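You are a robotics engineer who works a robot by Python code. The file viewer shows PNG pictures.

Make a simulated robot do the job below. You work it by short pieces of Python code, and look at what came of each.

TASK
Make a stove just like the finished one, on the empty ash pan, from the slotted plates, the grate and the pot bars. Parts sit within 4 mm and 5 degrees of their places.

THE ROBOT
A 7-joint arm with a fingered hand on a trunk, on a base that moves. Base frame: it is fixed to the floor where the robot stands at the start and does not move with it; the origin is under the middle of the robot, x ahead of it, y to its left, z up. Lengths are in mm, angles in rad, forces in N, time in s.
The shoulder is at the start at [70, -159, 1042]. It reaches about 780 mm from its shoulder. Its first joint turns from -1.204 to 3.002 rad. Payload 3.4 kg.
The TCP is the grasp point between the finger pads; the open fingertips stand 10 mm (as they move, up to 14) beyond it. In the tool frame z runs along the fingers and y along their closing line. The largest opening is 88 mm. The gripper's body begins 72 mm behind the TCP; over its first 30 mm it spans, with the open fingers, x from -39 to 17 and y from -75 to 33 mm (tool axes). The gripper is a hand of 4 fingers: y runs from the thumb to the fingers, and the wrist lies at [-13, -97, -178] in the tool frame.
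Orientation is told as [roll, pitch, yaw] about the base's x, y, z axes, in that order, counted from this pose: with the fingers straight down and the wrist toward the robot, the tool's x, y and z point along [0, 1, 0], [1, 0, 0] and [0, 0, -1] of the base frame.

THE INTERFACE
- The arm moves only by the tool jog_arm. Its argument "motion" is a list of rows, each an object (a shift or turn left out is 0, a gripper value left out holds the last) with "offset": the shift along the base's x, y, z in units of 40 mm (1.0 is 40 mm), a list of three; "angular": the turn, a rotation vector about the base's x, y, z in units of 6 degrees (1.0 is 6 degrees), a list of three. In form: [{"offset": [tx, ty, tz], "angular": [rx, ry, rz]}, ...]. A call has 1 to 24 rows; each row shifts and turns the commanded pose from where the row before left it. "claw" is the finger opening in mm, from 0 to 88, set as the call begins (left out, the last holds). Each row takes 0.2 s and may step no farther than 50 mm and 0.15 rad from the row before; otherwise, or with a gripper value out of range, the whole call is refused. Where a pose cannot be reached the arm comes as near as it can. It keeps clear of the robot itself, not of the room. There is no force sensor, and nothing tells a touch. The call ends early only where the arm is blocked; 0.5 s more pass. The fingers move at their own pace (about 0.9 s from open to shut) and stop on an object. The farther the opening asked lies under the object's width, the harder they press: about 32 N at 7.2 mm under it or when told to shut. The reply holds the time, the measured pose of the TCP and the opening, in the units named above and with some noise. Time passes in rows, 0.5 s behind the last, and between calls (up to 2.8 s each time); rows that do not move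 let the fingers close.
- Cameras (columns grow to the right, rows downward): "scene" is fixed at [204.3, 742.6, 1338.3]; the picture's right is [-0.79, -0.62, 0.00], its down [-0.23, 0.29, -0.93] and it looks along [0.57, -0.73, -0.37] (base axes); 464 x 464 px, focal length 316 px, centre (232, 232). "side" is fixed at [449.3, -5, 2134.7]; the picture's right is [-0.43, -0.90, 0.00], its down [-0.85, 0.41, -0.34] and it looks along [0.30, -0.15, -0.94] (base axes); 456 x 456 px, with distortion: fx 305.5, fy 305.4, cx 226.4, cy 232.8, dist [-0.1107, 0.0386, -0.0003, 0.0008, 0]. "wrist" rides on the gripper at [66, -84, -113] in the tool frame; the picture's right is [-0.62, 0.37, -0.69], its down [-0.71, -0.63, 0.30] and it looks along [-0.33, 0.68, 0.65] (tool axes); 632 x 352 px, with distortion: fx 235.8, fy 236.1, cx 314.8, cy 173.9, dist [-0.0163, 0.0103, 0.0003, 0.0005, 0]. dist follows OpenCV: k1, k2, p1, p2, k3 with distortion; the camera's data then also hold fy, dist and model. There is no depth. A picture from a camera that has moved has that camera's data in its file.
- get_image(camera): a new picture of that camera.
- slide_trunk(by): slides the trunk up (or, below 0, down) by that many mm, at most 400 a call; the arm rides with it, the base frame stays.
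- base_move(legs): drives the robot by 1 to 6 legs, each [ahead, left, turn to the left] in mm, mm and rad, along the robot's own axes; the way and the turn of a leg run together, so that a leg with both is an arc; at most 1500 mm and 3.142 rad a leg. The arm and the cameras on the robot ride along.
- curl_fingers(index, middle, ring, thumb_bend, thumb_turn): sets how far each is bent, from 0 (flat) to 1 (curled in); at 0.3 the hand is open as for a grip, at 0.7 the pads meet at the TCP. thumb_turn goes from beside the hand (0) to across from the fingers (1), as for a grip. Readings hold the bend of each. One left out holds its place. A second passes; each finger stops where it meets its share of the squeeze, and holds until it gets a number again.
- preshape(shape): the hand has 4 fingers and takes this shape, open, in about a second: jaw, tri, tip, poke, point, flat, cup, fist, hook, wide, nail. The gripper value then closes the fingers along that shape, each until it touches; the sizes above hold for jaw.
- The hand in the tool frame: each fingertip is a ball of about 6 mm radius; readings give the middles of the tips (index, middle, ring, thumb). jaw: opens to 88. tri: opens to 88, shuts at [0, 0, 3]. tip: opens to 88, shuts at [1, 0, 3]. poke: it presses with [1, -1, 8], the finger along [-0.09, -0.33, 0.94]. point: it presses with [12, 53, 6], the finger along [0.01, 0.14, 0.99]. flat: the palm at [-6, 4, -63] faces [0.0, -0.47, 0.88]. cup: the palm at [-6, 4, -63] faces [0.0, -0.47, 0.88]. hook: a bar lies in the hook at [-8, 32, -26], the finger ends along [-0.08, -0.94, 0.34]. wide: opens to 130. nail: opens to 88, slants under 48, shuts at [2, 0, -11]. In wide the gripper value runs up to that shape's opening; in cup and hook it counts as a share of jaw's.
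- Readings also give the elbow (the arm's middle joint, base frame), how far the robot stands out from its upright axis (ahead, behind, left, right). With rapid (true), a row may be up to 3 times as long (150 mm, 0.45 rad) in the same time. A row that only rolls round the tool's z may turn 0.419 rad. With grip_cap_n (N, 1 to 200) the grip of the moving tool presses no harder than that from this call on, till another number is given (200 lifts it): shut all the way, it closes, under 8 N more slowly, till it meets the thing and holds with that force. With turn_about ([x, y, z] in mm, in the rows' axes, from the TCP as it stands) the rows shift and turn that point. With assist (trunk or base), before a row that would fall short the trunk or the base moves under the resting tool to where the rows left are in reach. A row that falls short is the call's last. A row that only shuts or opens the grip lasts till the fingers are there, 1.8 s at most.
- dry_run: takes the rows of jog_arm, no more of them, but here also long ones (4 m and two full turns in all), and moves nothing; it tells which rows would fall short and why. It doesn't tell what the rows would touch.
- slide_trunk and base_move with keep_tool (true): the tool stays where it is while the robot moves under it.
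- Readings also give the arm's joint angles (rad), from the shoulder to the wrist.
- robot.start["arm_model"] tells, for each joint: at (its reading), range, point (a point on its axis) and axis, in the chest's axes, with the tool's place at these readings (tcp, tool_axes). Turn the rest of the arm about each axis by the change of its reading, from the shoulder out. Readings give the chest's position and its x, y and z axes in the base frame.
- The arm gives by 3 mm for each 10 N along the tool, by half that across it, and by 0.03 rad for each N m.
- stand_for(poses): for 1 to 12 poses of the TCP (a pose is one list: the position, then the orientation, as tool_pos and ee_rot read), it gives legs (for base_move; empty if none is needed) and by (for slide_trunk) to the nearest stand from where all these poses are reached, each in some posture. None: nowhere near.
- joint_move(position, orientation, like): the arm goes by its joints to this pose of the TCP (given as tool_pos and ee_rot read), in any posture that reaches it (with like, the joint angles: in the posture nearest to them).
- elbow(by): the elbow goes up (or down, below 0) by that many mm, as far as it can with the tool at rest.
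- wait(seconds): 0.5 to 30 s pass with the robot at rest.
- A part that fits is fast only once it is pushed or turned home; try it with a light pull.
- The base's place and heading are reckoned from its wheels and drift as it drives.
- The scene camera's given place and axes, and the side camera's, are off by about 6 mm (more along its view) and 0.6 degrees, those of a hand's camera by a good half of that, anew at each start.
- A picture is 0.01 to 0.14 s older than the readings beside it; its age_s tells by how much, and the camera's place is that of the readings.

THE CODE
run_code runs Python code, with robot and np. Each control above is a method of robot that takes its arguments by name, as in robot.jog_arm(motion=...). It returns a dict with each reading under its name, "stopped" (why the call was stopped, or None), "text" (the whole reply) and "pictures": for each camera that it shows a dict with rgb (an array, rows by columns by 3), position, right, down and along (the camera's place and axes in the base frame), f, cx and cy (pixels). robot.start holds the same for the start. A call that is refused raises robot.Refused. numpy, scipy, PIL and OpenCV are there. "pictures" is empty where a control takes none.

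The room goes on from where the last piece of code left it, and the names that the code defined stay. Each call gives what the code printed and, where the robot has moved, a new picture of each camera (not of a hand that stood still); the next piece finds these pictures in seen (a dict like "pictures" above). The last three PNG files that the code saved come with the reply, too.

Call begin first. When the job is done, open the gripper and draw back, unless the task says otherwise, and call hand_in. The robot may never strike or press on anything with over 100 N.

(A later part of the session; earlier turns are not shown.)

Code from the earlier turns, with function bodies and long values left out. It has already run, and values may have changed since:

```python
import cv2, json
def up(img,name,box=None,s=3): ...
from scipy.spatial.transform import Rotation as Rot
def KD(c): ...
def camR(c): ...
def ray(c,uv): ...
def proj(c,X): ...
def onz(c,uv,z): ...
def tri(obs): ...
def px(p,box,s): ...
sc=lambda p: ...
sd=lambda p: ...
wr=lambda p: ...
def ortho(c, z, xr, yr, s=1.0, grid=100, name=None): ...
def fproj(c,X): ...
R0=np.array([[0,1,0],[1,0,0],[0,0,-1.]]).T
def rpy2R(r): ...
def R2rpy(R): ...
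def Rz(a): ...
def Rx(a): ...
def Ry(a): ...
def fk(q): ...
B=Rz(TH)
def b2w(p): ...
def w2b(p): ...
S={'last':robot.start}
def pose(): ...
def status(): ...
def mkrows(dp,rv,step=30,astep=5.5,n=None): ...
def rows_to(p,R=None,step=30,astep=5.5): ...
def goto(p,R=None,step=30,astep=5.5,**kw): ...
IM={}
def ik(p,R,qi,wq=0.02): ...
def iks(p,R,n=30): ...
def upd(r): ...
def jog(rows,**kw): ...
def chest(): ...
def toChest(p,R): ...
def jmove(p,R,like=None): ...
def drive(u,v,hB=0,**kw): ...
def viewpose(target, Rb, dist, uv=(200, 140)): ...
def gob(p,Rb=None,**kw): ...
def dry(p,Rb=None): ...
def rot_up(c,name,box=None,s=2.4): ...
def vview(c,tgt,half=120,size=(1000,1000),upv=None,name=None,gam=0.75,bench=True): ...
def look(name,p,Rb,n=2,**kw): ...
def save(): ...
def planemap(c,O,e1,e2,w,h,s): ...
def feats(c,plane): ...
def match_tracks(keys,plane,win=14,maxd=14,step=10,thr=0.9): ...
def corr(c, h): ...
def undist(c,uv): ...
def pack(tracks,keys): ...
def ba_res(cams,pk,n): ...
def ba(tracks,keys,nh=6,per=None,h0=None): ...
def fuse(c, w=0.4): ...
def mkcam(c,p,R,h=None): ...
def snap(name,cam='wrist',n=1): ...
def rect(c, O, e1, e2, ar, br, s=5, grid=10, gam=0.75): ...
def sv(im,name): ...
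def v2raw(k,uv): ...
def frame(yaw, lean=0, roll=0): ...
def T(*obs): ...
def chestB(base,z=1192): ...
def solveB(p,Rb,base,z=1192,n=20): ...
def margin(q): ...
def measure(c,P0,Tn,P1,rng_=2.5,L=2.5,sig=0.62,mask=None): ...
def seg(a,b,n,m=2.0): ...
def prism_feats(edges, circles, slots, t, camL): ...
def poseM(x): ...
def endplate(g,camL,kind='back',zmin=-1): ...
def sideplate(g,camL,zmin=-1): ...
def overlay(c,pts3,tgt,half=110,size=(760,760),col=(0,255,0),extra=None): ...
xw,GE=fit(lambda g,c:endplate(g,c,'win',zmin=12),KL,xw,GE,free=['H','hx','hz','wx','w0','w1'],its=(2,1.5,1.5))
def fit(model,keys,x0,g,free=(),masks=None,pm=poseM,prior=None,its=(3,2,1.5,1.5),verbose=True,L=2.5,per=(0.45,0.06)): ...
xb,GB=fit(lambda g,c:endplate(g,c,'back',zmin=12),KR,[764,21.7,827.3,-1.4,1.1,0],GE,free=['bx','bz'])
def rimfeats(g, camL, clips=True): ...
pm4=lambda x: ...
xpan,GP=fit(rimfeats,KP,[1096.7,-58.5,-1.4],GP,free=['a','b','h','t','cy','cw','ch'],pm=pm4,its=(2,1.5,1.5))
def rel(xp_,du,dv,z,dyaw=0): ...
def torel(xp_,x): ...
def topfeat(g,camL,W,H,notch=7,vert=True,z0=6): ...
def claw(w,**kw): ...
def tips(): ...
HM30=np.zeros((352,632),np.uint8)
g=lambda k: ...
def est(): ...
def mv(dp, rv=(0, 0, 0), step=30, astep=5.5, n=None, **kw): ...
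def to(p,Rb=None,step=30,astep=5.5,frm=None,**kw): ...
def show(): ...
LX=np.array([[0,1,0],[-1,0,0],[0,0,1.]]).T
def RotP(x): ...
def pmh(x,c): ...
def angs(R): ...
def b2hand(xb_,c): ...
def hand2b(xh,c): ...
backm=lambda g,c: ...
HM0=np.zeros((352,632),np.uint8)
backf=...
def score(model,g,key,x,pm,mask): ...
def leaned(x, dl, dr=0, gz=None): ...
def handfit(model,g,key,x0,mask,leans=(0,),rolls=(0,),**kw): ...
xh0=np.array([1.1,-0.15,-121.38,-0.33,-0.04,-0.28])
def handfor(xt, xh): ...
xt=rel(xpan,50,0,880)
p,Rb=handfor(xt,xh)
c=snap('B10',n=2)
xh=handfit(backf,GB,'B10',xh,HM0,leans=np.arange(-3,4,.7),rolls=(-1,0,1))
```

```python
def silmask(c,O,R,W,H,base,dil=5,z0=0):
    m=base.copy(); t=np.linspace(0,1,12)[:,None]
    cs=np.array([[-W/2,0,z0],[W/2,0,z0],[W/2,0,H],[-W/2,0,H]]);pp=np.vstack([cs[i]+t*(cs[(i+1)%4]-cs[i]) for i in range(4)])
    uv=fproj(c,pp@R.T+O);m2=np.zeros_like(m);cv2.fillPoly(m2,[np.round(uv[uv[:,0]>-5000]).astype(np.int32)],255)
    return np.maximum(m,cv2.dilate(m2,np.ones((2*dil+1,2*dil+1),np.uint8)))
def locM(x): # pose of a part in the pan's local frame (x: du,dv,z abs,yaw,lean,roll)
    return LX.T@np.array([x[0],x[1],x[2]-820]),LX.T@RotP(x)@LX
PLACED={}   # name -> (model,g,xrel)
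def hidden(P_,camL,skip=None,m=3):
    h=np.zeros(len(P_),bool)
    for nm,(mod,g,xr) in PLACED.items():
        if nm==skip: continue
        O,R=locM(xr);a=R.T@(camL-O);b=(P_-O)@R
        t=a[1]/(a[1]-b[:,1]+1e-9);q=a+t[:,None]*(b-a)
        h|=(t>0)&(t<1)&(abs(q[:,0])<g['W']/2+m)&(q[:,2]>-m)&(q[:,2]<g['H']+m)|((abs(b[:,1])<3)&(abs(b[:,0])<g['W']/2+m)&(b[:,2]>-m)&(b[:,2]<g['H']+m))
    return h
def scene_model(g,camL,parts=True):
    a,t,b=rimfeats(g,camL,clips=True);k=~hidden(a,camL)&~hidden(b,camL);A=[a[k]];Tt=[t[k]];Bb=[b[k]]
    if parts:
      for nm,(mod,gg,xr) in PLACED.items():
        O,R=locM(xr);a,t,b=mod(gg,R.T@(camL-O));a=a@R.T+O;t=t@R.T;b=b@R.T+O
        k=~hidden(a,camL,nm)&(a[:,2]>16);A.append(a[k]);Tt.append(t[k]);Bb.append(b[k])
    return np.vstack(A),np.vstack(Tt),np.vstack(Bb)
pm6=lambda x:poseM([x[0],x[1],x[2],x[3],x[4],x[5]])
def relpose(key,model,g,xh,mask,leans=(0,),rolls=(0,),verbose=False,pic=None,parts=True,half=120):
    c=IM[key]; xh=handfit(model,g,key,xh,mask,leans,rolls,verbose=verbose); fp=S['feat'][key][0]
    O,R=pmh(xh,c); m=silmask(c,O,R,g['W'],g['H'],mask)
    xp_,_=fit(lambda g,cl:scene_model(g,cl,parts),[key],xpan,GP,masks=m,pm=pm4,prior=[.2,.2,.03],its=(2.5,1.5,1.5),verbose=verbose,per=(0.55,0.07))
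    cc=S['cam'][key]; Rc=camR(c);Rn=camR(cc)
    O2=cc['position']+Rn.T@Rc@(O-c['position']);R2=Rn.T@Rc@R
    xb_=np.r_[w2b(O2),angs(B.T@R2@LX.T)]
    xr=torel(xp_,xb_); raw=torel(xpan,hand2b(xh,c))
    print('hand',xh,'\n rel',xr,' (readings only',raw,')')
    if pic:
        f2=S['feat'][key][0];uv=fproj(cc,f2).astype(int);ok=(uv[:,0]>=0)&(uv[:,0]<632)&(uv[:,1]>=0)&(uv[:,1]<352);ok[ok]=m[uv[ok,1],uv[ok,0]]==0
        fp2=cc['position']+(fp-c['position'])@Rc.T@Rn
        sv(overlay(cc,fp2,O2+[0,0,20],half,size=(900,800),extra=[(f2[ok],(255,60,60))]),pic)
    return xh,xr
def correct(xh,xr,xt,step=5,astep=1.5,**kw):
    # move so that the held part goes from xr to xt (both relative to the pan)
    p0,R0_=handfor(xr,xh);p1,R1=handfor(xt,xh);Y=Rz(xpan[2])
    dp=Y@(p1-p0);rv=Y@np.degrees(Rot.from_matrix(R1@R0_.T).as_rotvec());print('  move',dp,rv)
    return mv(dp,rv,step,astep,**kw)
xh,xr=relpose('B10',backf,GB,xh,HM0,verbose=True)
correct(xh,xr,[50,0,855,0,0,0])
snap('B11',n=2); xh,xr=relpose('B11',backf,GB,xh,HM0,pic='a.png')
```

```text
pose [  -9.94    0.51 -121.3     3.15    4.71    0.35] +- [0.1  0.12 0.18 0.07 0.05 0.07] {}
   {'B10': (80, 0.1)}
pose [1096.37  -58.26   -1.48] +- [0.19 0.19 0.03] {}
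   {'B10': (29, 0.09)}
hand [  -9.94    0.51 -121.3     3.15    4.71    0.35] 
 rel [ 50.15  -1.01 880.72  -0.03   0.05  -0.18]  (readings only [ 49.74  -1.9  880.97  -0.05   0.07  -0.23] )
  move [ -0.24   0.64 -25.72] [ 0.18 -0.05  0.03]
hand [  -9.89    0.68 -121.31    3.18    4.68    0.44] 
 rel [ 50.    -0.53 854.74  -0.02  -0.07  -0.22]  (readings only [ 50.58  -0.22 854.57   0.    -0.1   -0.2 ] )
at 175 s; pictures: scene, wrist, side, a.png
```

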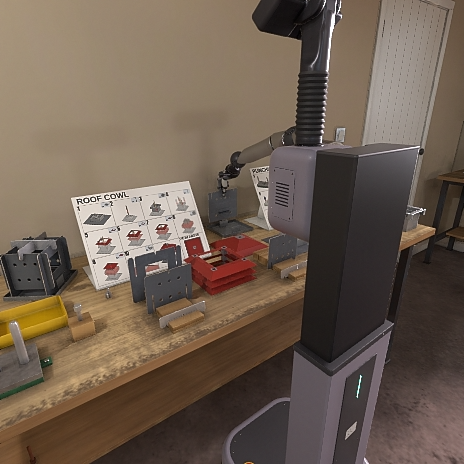

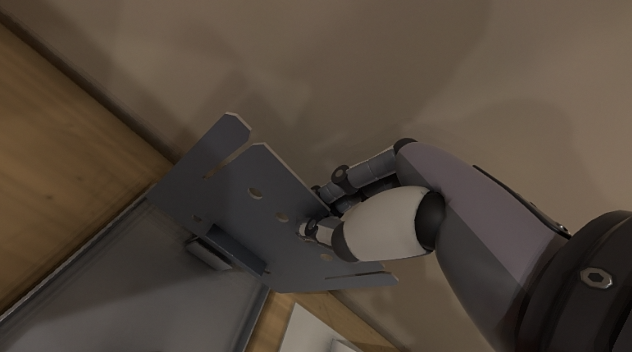

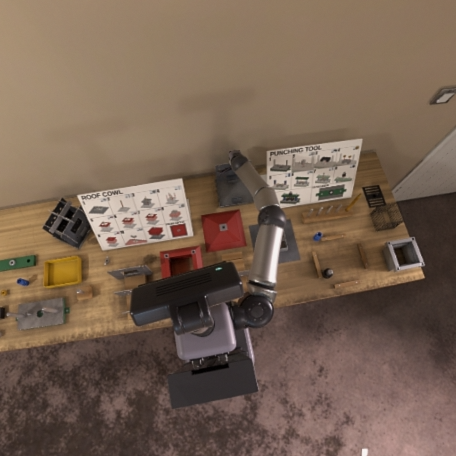

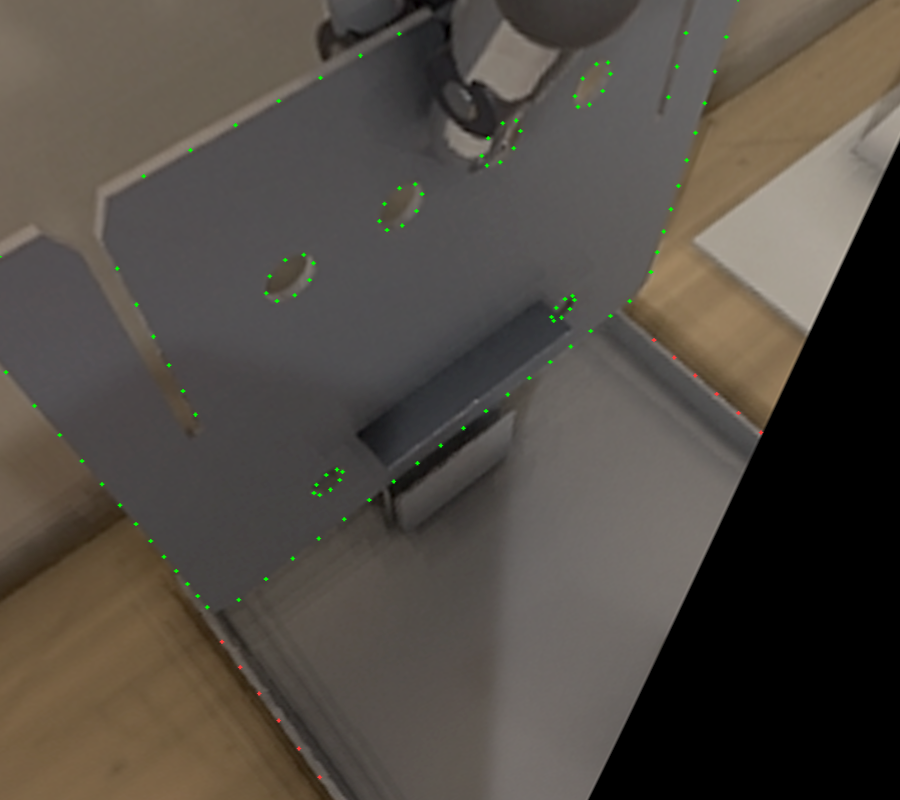

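```python
correct(xh,xr,[50,0,837,0,0,0],step=3)
snap('B12',n=2); xh,xr=relpose('B12',backf,GB,xh,HM0,pic='a.png')
```

```text
move [  0.15   0.07 -17.74] [0.22 0.07 0.02]
hand [  -8.21    0.64 -121.32    3.12    3.84    0.36] 
 rel [ 49.63   0.54 837.17   0.    -0.41   0.09]  (readings only [ 49.6    0.22 837.04  -0.01  -0.41   0.08] )
at 177 s; pictures: scene, wrist, side, a.png
```

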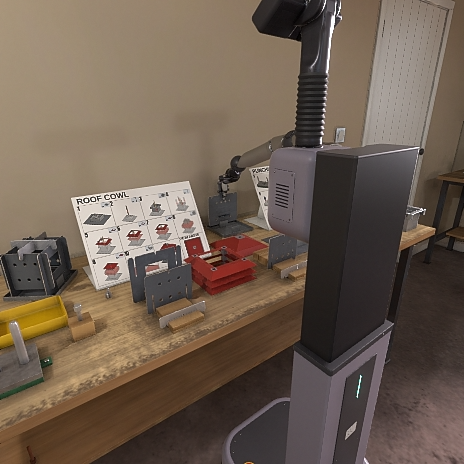

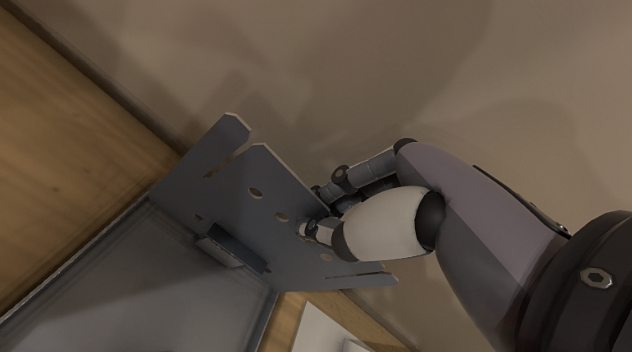

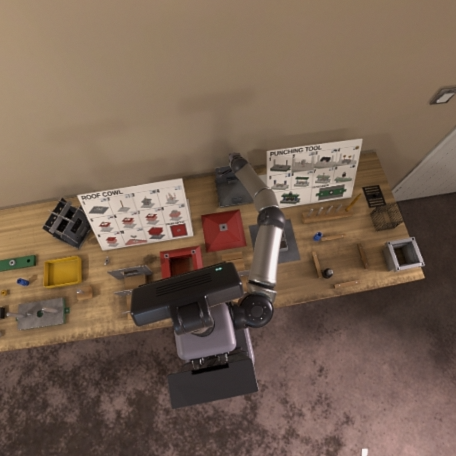

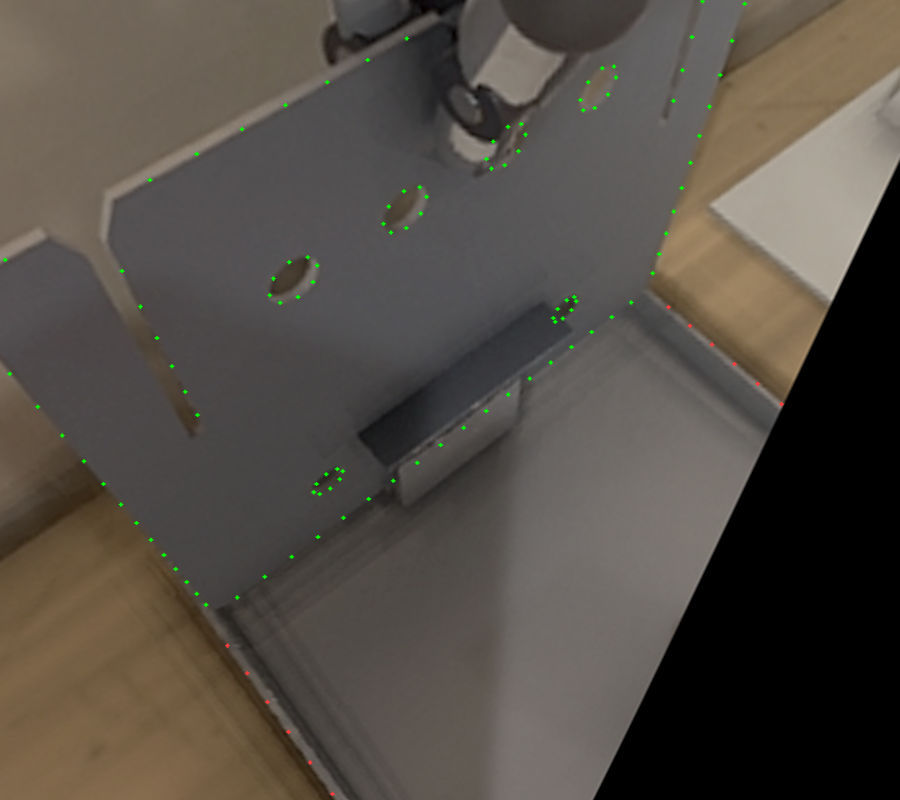

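```python
mv([0.8,-0.4,-1],n=1)
snap('B13',n=2); xh,xr=relpose('B13',backf,GB,xh,HM0)
mv([0,np.clip(-xr[1],-.6,.6),-5.5],step=1.5)
snap('B14',n=2); xh,xr=relpose('B14',backf,GB,xh,HM0)
```

```text
hand [  -8.93    0.62 -121.32    3.32    4.22    0.38] 
 rel [ 50.17   0.64 835.98   0.2   -0.02   0.03]  (readings only [ 50.19   1.26 836.14   0.21  -0.02   0.05] )
hand [  -9.58    0.36 -121.28    3.31    4.54    0.25] 
 rel [ 49.87  -0.12 830.42   0.15   0.36  -0.05]  (readings only [ 49.89   0.08 831.01   0.13   0.35  -0.06] )
at 179 s; pictures: scene, wrist, side
```

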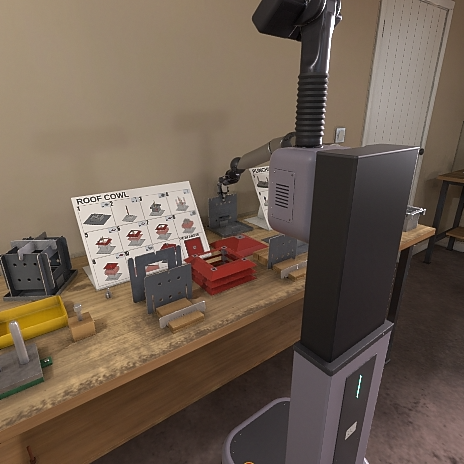

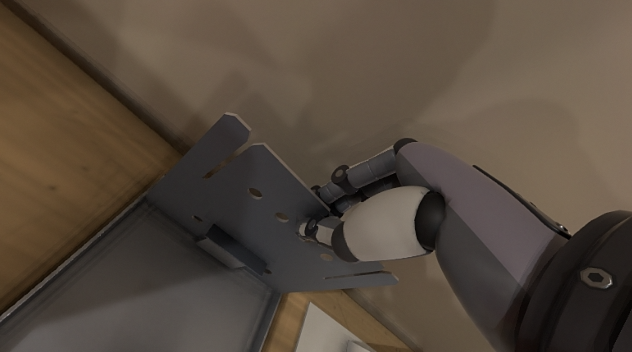

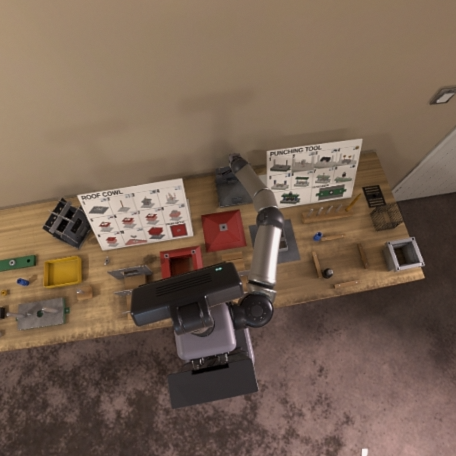

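```python
mv([-0.3,0,-9.3],step=1.5)
snap('B15',n=2); xh,xr=relpose('B15',backf,GB,xh,HM0)
```

```text
hand [  -8.96    0.58 -121.4     3.28    4.24    0.35] 
 rel [ 49.79   0.17 821.38   0.17   0.02  -0.01]  (readings only [ 49.8    0.55 821.87   0.16   0.01  -0.01] )
at 181 s; pictures: scene, wrist, side
```

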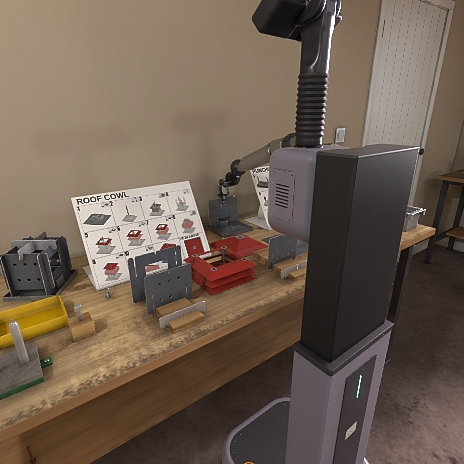

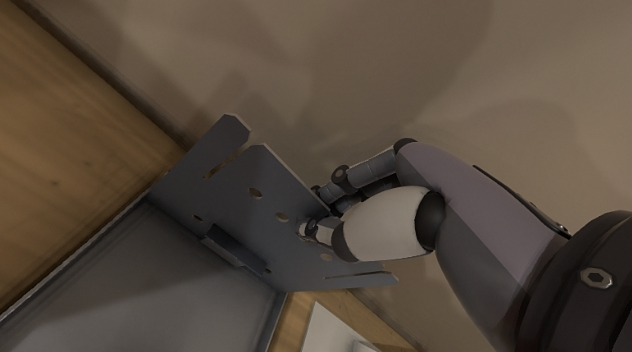

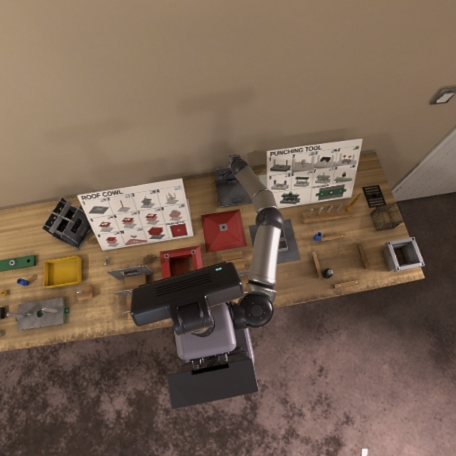

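```python
claw(26); tips()
mv([0,0,45],step=10)
snap('B16',n=2)
to([1080,-60,1020],Rz(0)@R0,step=15); snap('B17',n=2)
x,_=fit(lambda g,c:endplate(g,c,'back',zmin=14),['B16','B17'],rel(xpan,50,0,821.6),GB,masks=HM30,its=(5,3,2,1.5))
print(torel(xpan,x)); fp=S['feat']['B17'][0];cc=S['cam']['B17']
xp_,_=fit(lambda g,cl:rimfeats(g,cl,False),['B16','B17'],xpan,GP,masks=HM30,pm=pm4)
sv(overlay(cc,fp,b2w([1130,-58,880]),130),'a.png'); save()
```

```text
tri gap 25.6 bend [0.59, 0.58, 0.95, 0.59, 1.0] tips [[7.2, 19.2, 3.2], [-7.0, 18.8, 3.1], [-20.6, -5.6, -46.6], [0.1, -19.4, 2.6]]
pose [1146.6   -60.18  821.51   -1.39    0.81   -0.05] +- [0.43 0.45 0.51 0.12 0.11 0.13] {}
   {'B16': (52, 0.11), 'B17': (43, 0.09)}
[ 50.23  -0.71 821.51   0.09   0.81  -0.05]
pose [1096.21  -58.42   -1.48] +- [0.53 0.39 0.08] {}
   {'B16': (17, 0.11), 'B17': (44, 0.04)}
at 185 s; pictures: scene, wrist, side, a.png
```

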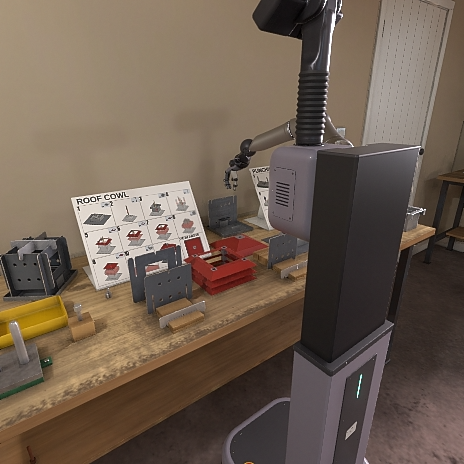

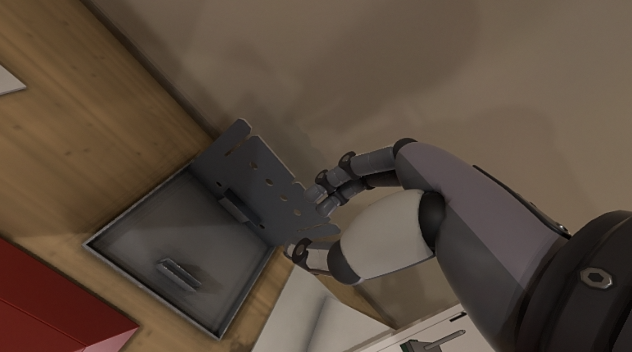

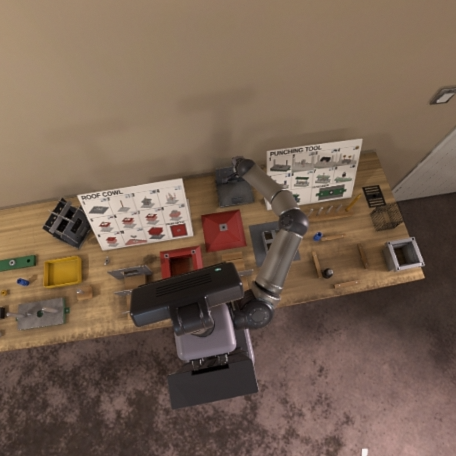

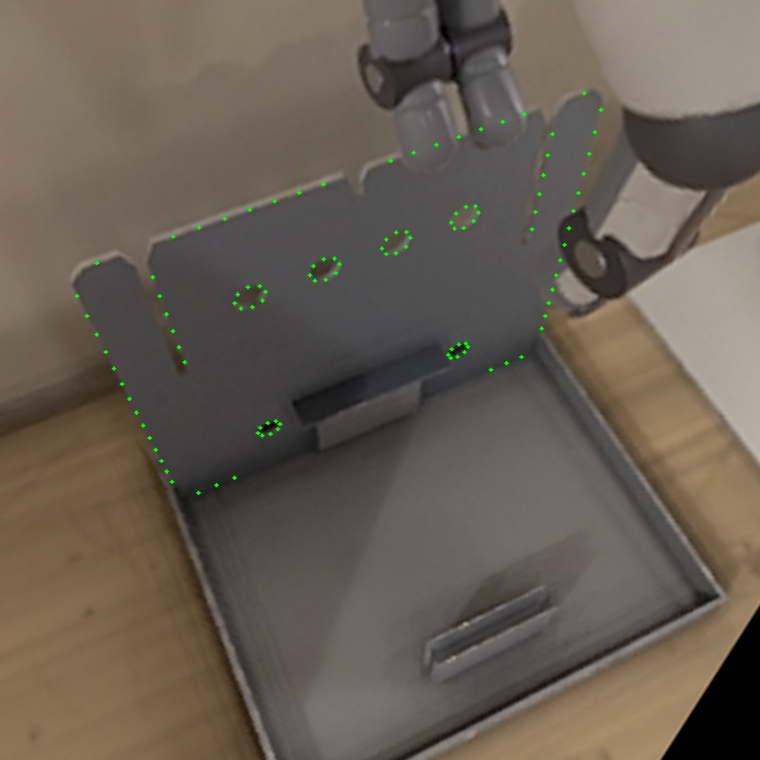

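```python
PLACED['back']=(lambda g,c:endplate(g,c,'back',zmin=14),GB,torel(xp_,x))
to([960,-30,1130],R0,step=25); claw(34)
r=drive(230,170); r=drive(230,640); show()
look('W0',[720,420,1080],Rz(10)@R0)
look('W1',[765,445,1010],Rz(-1.4)@R0)
winr=lambda g,c:endplate(g,c,'win',zmin=12)
winf=lambda g,c:endplate(g,c,'win')
def findpose(model,g,keys,x0,mask,du=20,dv=20,st=2.5):
    best=[]
    for a in np.arange(-du,du+.1,st):
        for b in np.arange(-dv,dv+.1,st):
            x=np.array(x0,float);x[0]+=a;x[1]+=b
            best.append((sum(fscore(model,g,k,x,mask) for k in keys),a,b))
    best.sort(reverse=True);print(np.round(best[:3],1).tolist());x=np.array(x0,float);x[:2]+=best[0][1:];return x
GR={}
def fscore(model,g,k,x,mask,pm=poseM):
    c=IM[k]
    if GR.get('id'+k)!=id(c):
        im=cv2.GaussianBlur(c['rgb'].astype(np.float32),(0,0),1.2);GR[k]=(cv2.Sobel(im,cv2.CV_32F,1,0),cv2.Sobel(im,cv2.CV_32F,0,1));GR['id'+k]=id(c)
    O,R=pm(x);a,t,b=model(g,R.T@(c['position']-O));a=a@R.T+O;u=fproj(c,a);ut=fproj(c,a+.5*t@R.T)-u;ut/=np.linalg.norm(ut,axis=1)[:,None]+1e-9
    u=np.round(u).astype(int);ok=(u[:,0]>=0)&(u[:,0]<632)&(u[:,1]>=0)&(u[:,1]<352);u=u[ok];ut=ut[ok]
    gx=GR[k][0][u[:,1],u[:,0]];gy=GR[k][1][u[:,1],u[:,0]]
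    n=np.linalg.norm(-gx*ut[:,1:2]+gy*ut[:,0:1],axis=1);tt=np.linalg.norm(gx*ut[:,0:1]+gy*ut[:,1:2],axis=1)
    return (np.clip((n-tt)/60,0,1)*(mask[u[:,1],u[:,0]]==0)).sum()
x=findpose(winr,GE,['W0','W1'],xw,HM30)
xw1,_=fit(winr,['W0','W1'],x,GE,masks=HM30,its=(4,2.5,1.5,1.5))
sv(np.hstack([overlay(S['cam'][k],S['feat'][k][0],b2w([770,449,900]),size=(600,600)) for k in ['W0','W1']]),'a.png')
```

```text
t 193.2 est [ 761.95  431.87 1129.97] [-0.04 -0.29 -0.16] gap 33.3 q [ 2.68  0.85  0.55  1.9  -1.45 -0.85  0.84] elb [ 415.  276. 1357.]
t 194.8 tcp [ 804.7  215.1 1079.3] bench [ 719.42  419.81 1079.3 ] rpyB [ 0.11 -0.17 10.03] gap 33.3 
 q [ 2.75  1.05  0.41  2.09 -1.58 -0.77  0.71] elbowB [ 384.07  237.77 1321.  ] base [401.3, 549.6, -0.276] chest z 1191.7
t 196.4 tcp [ 856.6  227.5 1011.4] bench [ 766.21  445.47 1011.4 ] rpyB [-0.23  0.23 -1.09] gap 33.2 
 q [ 2.41  0.79  0.49  1.97 -1.87 -0.67  1.25] elbowB [ 461.1   283.62 1332.6 ] base [401.3, 549.6, -0.276] chest z 1192.4
[[135.3, 5.0, -5.0], [126.3, 7.5, -5.0], [110.8, 2.5, -5.0]]
pose [775.7  444.15 827.62  -1.8    1.09  -0.02] +- [0.42 0.42 0.44 0.09 0.08 0.08] {}
   {'W0': (69, 0.1), 'W1': (65, 0.08)}
at 196 s; pictures: scene, wrist, side, a.png
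```

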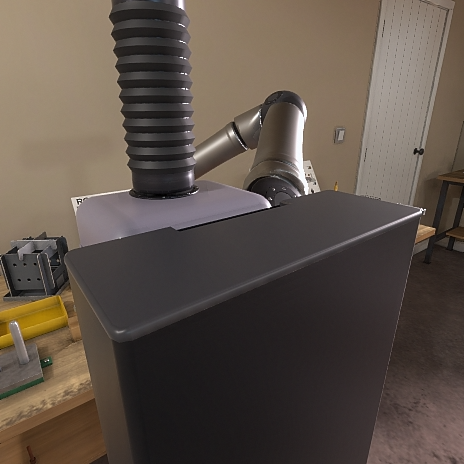

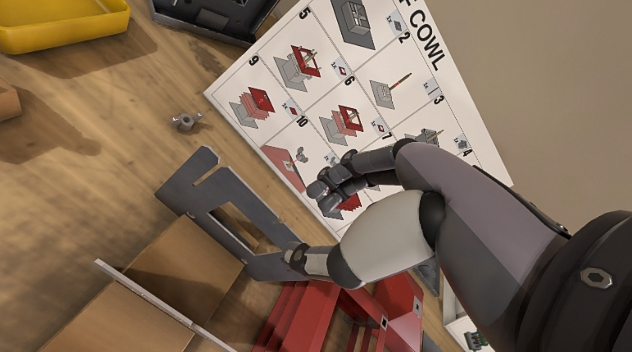

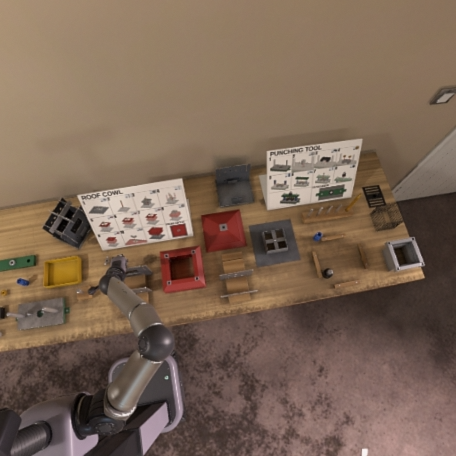

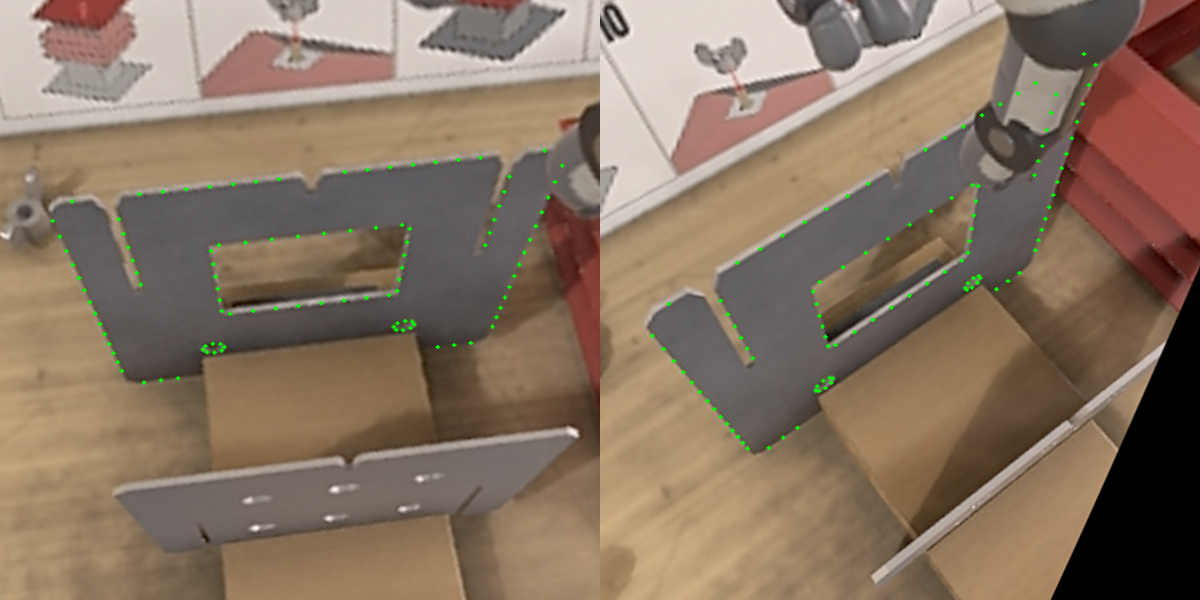

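```python
Rg=Rz(xw1[3])@Ry(-3)@R0
pg=np.array([xw1[0]+1.2,xw1[1],xw1[2]+123])
to(pg+[0,0,35],Rg); to(pg,Rg,step=10); show()
c=snap('W2'); xh=handfit(winr,GE,'W2',b2hand(xw1,c),HM30); print(hand2b(xh,c))
pin=xh[:3]+RotP(xh)@[0,0,120]; print('pinch point in hand',pin)
```

```text
t 198.5 est [776.72 443.5  949.96] [ 0.06 -2.84 -2.11] gap 33.2 q [ 2.2   0.79  0.52  1.93 -2.24 -0.63  1.55] elb [ 486.  285. 1296.]
pose [  -8.06    0.39 -122.45    0.15    4.1    -0.14] +- [0.1  0.11 0.26 0.08 0.09 0.07] {}
   {'W2': (58, 0.1)}
[774.76 444.09 827.26  -1.95   1.26  -0.09]
pinch point in hand [ 0.52  0.71 -2.76]
at 198 s; pictures: scene, wrist, side
```

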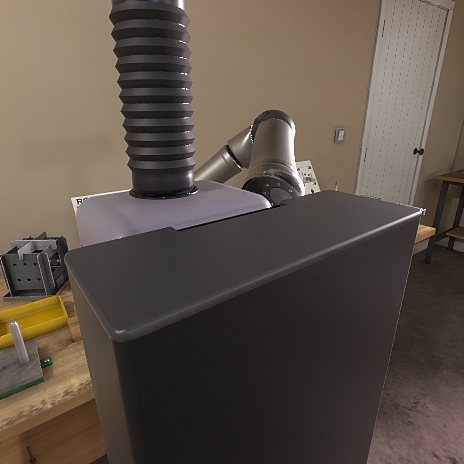

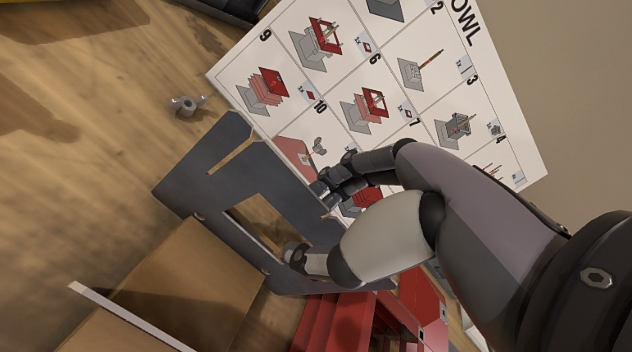

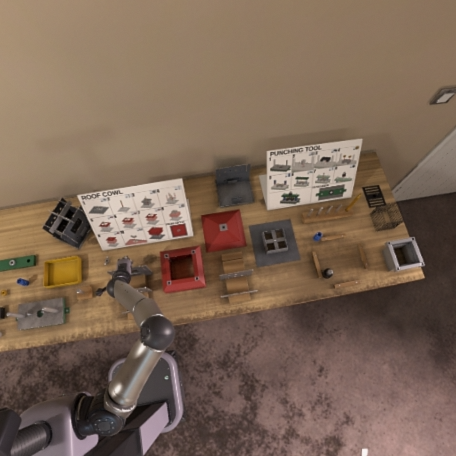

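```python
mv([0,0.6,0]); claw(10); claw(0); tips()
c=snap('W3'); xh=handfit(winr,GE,'W3',xh,HM0,leans=np.arange(-3,3,.7))
mv([0,0,12],step=4)
c=snap('W4'); xh=handfit(winr,GE,'W4',xh,HM0,leans=np.arange(-3,3,.7)); print(hand2b(xh,c))
if abs(xh[2]+122)<3:
    mv([0,0,45],step=8)
    c=snap('W5'); xh=handfit(winf,GE,'W5',xh,HM0,leans=np.arange(-5,6,.7)); print(hand2b(xh,c)); tips()
```

```text
tri gap 2.0 bend [0.71, 0.71, 1.0, 0.69, 1.0] tips [[5.6, 5.4, 2.9], [-6.9, 5.3, 1.8], [-21.6, -4.2, -53.8], [0.9, -3.1, -0.1]]
pose [  -9.59    0.53 -122.1     0.03    5.15    0.19] +- [0.09 0.1  0.16 0.07 0.07 0.06] {}
   {'W3': (75, 0.1)}
pose [  -9.4    -1.18 -122.42   -0.12    4.94   -0.63] +- [0.08 0.1  0.15 0.06 0.06 0.06] {}
   {'W4': (79, 0.1)}
[775.12 443.51 839.06  -2.14   1.66  -0.8 ]
pose [ -18.8     0.54 -121.13   -1.85    9.38   -0.15] +- [0.08 0.09 0.14 0.06 0.06 0.06] {}
   {'W5': (81, 0.1)}
[765.5  445.68 884.47  -3.95   6.15  -0.12]
tri gap 1.4 bend [0.71, 0.71, 1.0, 0.69, 1.0] tips [[5.6, 5.4, 2.9], [-6.9, 5.3, 1.8], [-21.2, -4.4, -55.5], [0.3, -4.0, 0.6]]
at 206 s; pictures: scene, wrist, side
```

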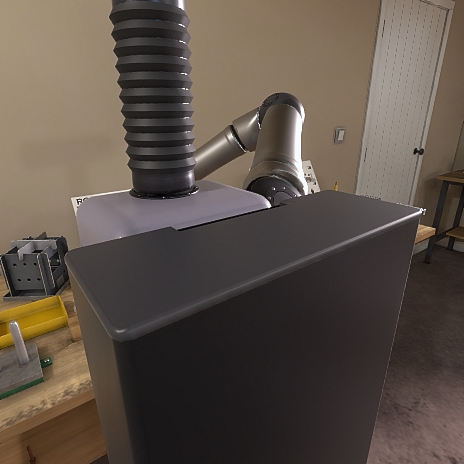

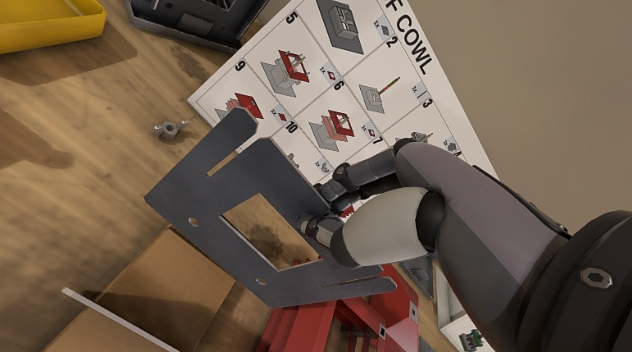

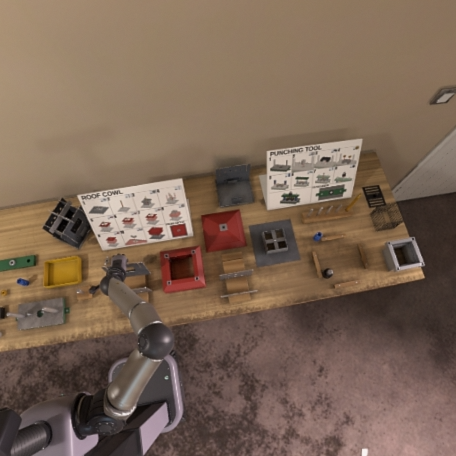

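```python
p,R=est(); to([760,440,1130],Rz(0)@Ry(-9)@R0,step=15,astep=1.2)
c=snap('W6'); xh=handfit(winf,GE,'W6',xh,HM0,leans=np.arange(-3,8,.7)); print(hand2b(xh,c)); tips()
upd(robot.wait(seconds=3))
c=snap('W7'); xh=handfit(winf,GE,'W7',xh,HM0,leans=np.arange(-2,3,.7)); print(hand2b(xh,c)); tips()
```

```text
pose [ -21.39   -0.17 -120.71   -1.97   10.62   -0.54] +- [0.06 0.09 0.14 0.06 0.06 0.06] {}
   {'W6': (86, 0.1)}
[ 756.42  438.97 1007.41   -1.77    1.7    -0.13]
tri gap 1.4 bend [0.71, 0.71, 1.0, 0.69, 1.0] tips [[5.6, 5.4, 2.9], [-6.9, 5.3, 1.8], [-21.2, -4.4, -55.5], [0.3, -4.0, 0.6]]
pose [ -27.86    1.21 -115.95   -2.2    12.83   -0.03] +- [0.11 0.46 0.32 0.17 0.14 0.26] {}
   {'W7': (27, 0.3)}
[ 749.33  439.97 1010.85   -1.98    3.92    0.41]
tri gap 1.4 bend [0.7, 0.71, 1.0, 0.69, 1.0] tips [[5.6, 5.4, 2.9], [-7.8, 4.2, 2.8], [-21.2, -4.4, -55.5], [1.1, -3.1, -0.1]]
at 211 s; pictures: scene, wrist, side
```

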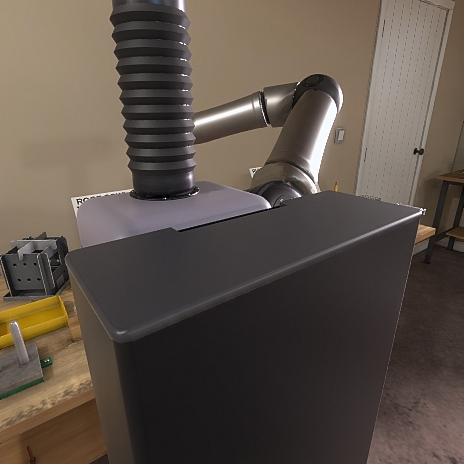

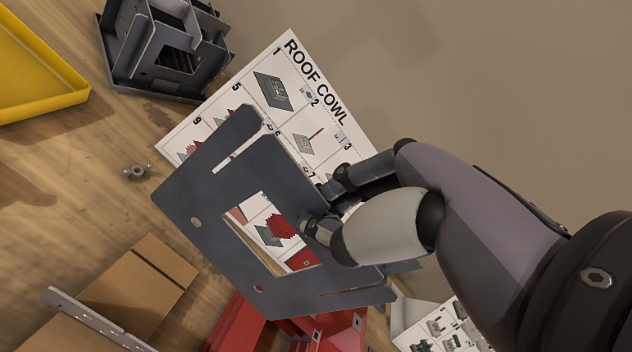

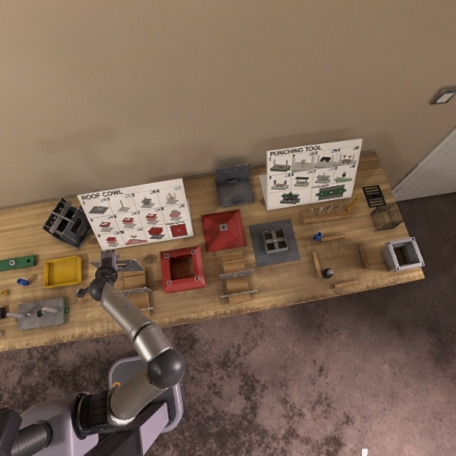

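```python
def handsearch(model,g,key,x0,mask,leans,rolls=(0,),yaws=(0,),dz=(0,),top=3):
    cs=[]
    for l in leans:
        for r_ in rolls:
            for y in yaws:
                for d in dz:
                    x=leaned(x0,l,r_);x[3]+=y;x[2]+=d
                    cs.append((fscore(model,g,key,x,mask,pm=lambda x:pmh(x,IM[key])),x))
    cs.sort(key=lambda t:-t[0]);out=[]
    for s_,x in cs[:top]:
        xx=fit(model,[key],x,g,masks=mask,pm=pmh,per=None,its=(3,2,1.5,1.5),verbose=False)[0]
        out.append((score(model,g,key,xx,pmh,mask),xx))
    out.sort(key=lambda t:-t[0])
    return fit(model,[key],out[0][1],g,masks=mask,pm=pmh,per=None,its=(1.5,))[0]
xh6=np.array([-21.39,-0.17,-120.71,-1.97,10.62,-0.54])
xh=handsearch(winf,GE,'W7',xh6,HM0,np.arange(-3,16,1),np.arange(-4,4.1,1),np.arange(-9,9.1,1.5))
print(hand2b(xh,c), xh[:3]+RotP(xh)@[0,0,120])
sv(overlay(c,S['feat']['W7'][0],c['tp']-[0,0,50],half=120),'a.png')
```

```text
pose [ -22.14   -0.82 -120.58   -8.05   10.7    -1.97] +- [0.06 0.08 0.13 0.06 0.05 0.06] {}
   {'W7': (90, 0.1)}
[ 755.69  437.96 1007.15   -7.75    1.89   -0.62] [ 0.49  0.14 -2.74]
at 211 s; pictures: a.png
```

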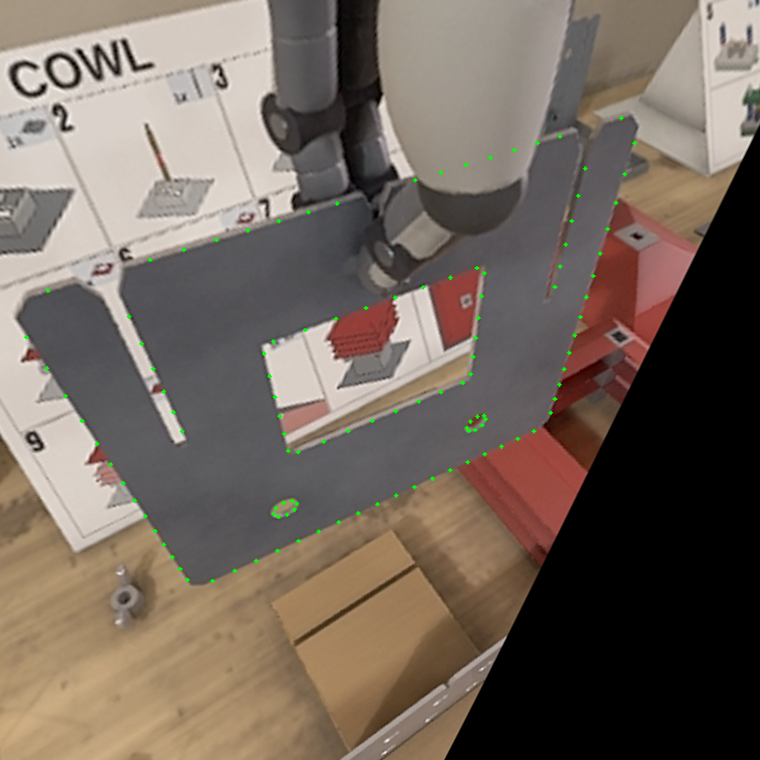

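```python
def track(model,g,key,xh,mask=None):
    mask=HM0 if mask is None else mask
    x=fit(model,[key],xh,g,masks=mask,pm=pmh,per=None,its=(3,2,1.5,1.5),verbose=False)[0]
    s_=score(model,g,key,x,pmh,mask); ref=S.get('ref',1e9)
    if s_<0.8*ref:
        x=handsearch(model,g,key,xh,mask,np.arange(-5,5.1,1),np.arange(-3,3.1,1),np.arange(-9,9.1,1.5)); s_=score(model,g,key,x,pmh,mask)
    S['ref']=s_; print(key,'hand',x,'score',round(s_,1)); return x
S['ref']=score(winf,GE,'W7',xh,pmh,HM0)
for i in range(3):
    upd(robot.wait(seconds=3)); c=snap('W8'); xh=track(winf,GE,'W8',xh); tips()
```

```text
W8 hand [ -22.02    0.42 -120.61   -6.15   10.8    -0.96] score 81.0
tri gap 1.4 bend [0.71, 0.71, 1.0, 0.69, 1.0] tips [[5.6, 5.4, 2.9], [-7.8, 4.2, 2.8], [-21.2, -4.4, -55.5], [0.3, -3.5, 0.0]]
W8 hand [ -22.04    0.26 -120.61   -6.18   10.8    -1.04] score 81.6
tri gap 1.4 bend [0.71, 0.71, 1.0, 0.69, 1.0] tips [[5.6, 5.4, 2.9], [-7.8, 4.2, 2.8], [-21.2, -4.4, -55.5], [0.3, -3.5, 0.0]]
W8 hand [ -21.97    0.29 -120.72   -5.49   10.72   -0.93] score 83.3
tri gap 1.1 bend [0.71, 0.71, 1.0, 0.69, 1.0] tips [[7.3, 4.9, 2.5], [-7.5, 4.2, 2.1], [-21.2, -4.4, -55.5], [0.3, -3.5, 0.0]]
at 220 s; pictures: scene, wrist, side
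```

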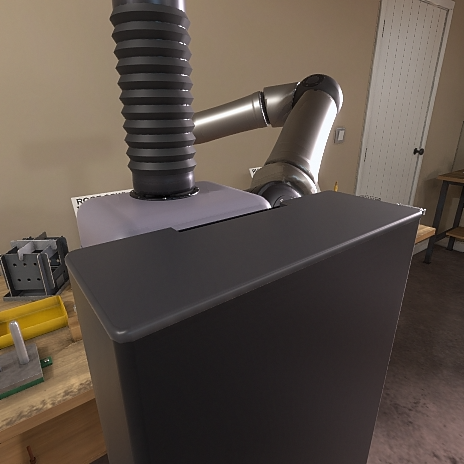

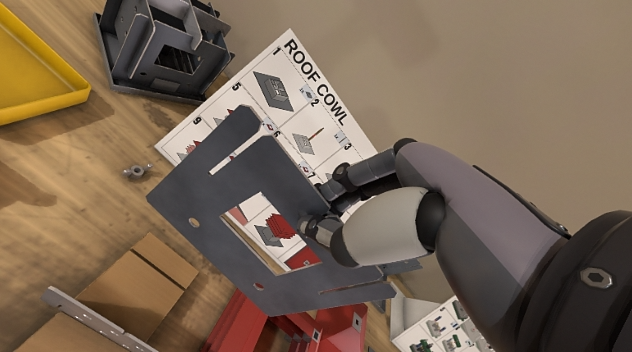

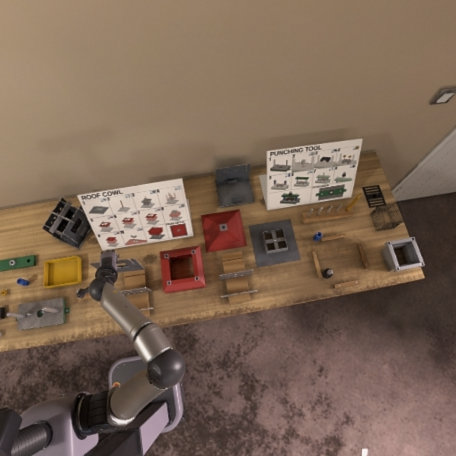

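```python
r=drive(230,170); c=snap('W9'); xh=track(winf,GE,'W9',xh)
r=drive(435,170); c=snap('W10',n=2); xh=track(winf,GE,'W10',xh); show(); print(hand2b(xh,c))
```

```text
W9 hand [ -22.02    1.43 -120.8    -2.64   10.76   -0.  ] score 68.2
W10 hand [ -21.99    2.07 -120.76   -2.18   10.72    0.42] score 63.6
t 225.4 est [ 955.92  -30.6  1128.82] [ 0.09 -8.85 -0.05] gap 1.1 q [ 2.75  0.89  0.49  2.05 -1.72 -0.76  1.08] elb [ 596. -205. 1353.]
[ 952.78  -28.35 1006.12   -2.18    1.87    0.85]
at 225 s; pictures: scene, wrist, side
```

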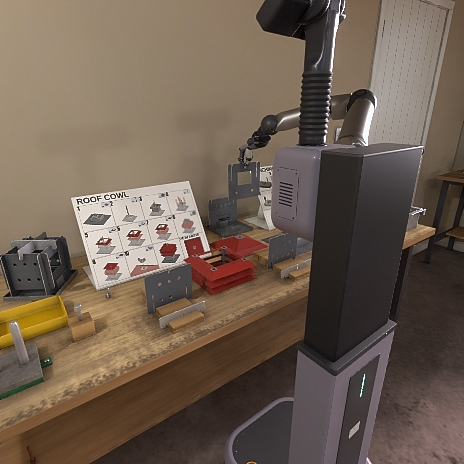

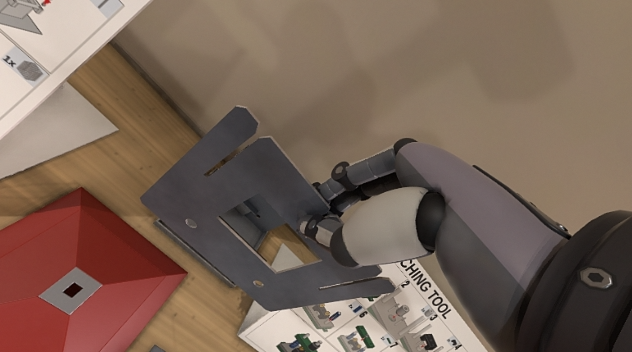

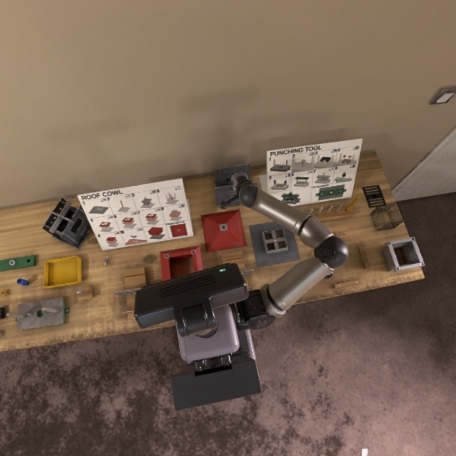

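```python
Rb=Rz(0.5)@Ry(-10.7)@R0
MK={}
def heldsnap(key,model,g,xh,n=2):
    c=snap(key,n=n); xh=track(model,g,key,xh); MK[key]=silmask(c,*pmh(xh,c),g['W'],g['H'],HM0); return xh
to([1060,-70,1125],Rb,step=15); xh=heldsnap('W11',winf,GE,xh)
to([1115,-65,1115],Rb,step=15); xh=heldsnap('W12',winf,GE,xh)
def locate_pan(keys,x0,rng_=20):
    best=[]
    for a in np.arange(-rng_,rng_+.1,2):
        for b in np.arange(-rng_,rng_+.1,2):
            x=np.array(x0,float);x[0]+=a;x[1]+=b
            best.append((sum(fscore(scene_model,GP,k,x,MK[k],pm=pm4) for k in keys),a,b))
    best.sort(reverse=True);print(np.round(best[:3],1).tolist());x=np.array(x0,float);x[:2]+=best[0][1:]
    return fit(scene_model,keys,x,GP,masks=MK,pm=pm4,its=(3,2,1.5,1.5))[0]
xpan=locate_pan(['W11','W12'],xpan)
sv(np.hstack([overlay(S['cam'][k],S['feat'][k][0],b2w([1090,-58,850]),140,size=(700,700)) for k in ['W11','W12']]),'a.png')
```

```text
W11 hand [ -23.54    2.38 -120.53   -1.98   11.49    0.58] score 77.3
W12 hand [ -22.04    2.35 -120.86   -4.81   10.86    0.13] score 75.9
[[70.9, 2.0, -4.0], [70.7, 2.0, -6.0], [70.2, -2.0, -2.0]]
pose [1098.19  -63.56   -2.03] +- [0.42 0.43 0.07] {}
   {'W11': (48, 0.08), 'W12': (32, 0.1)}
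at 229 s; pictures: scene, wrist, side, a.png
```

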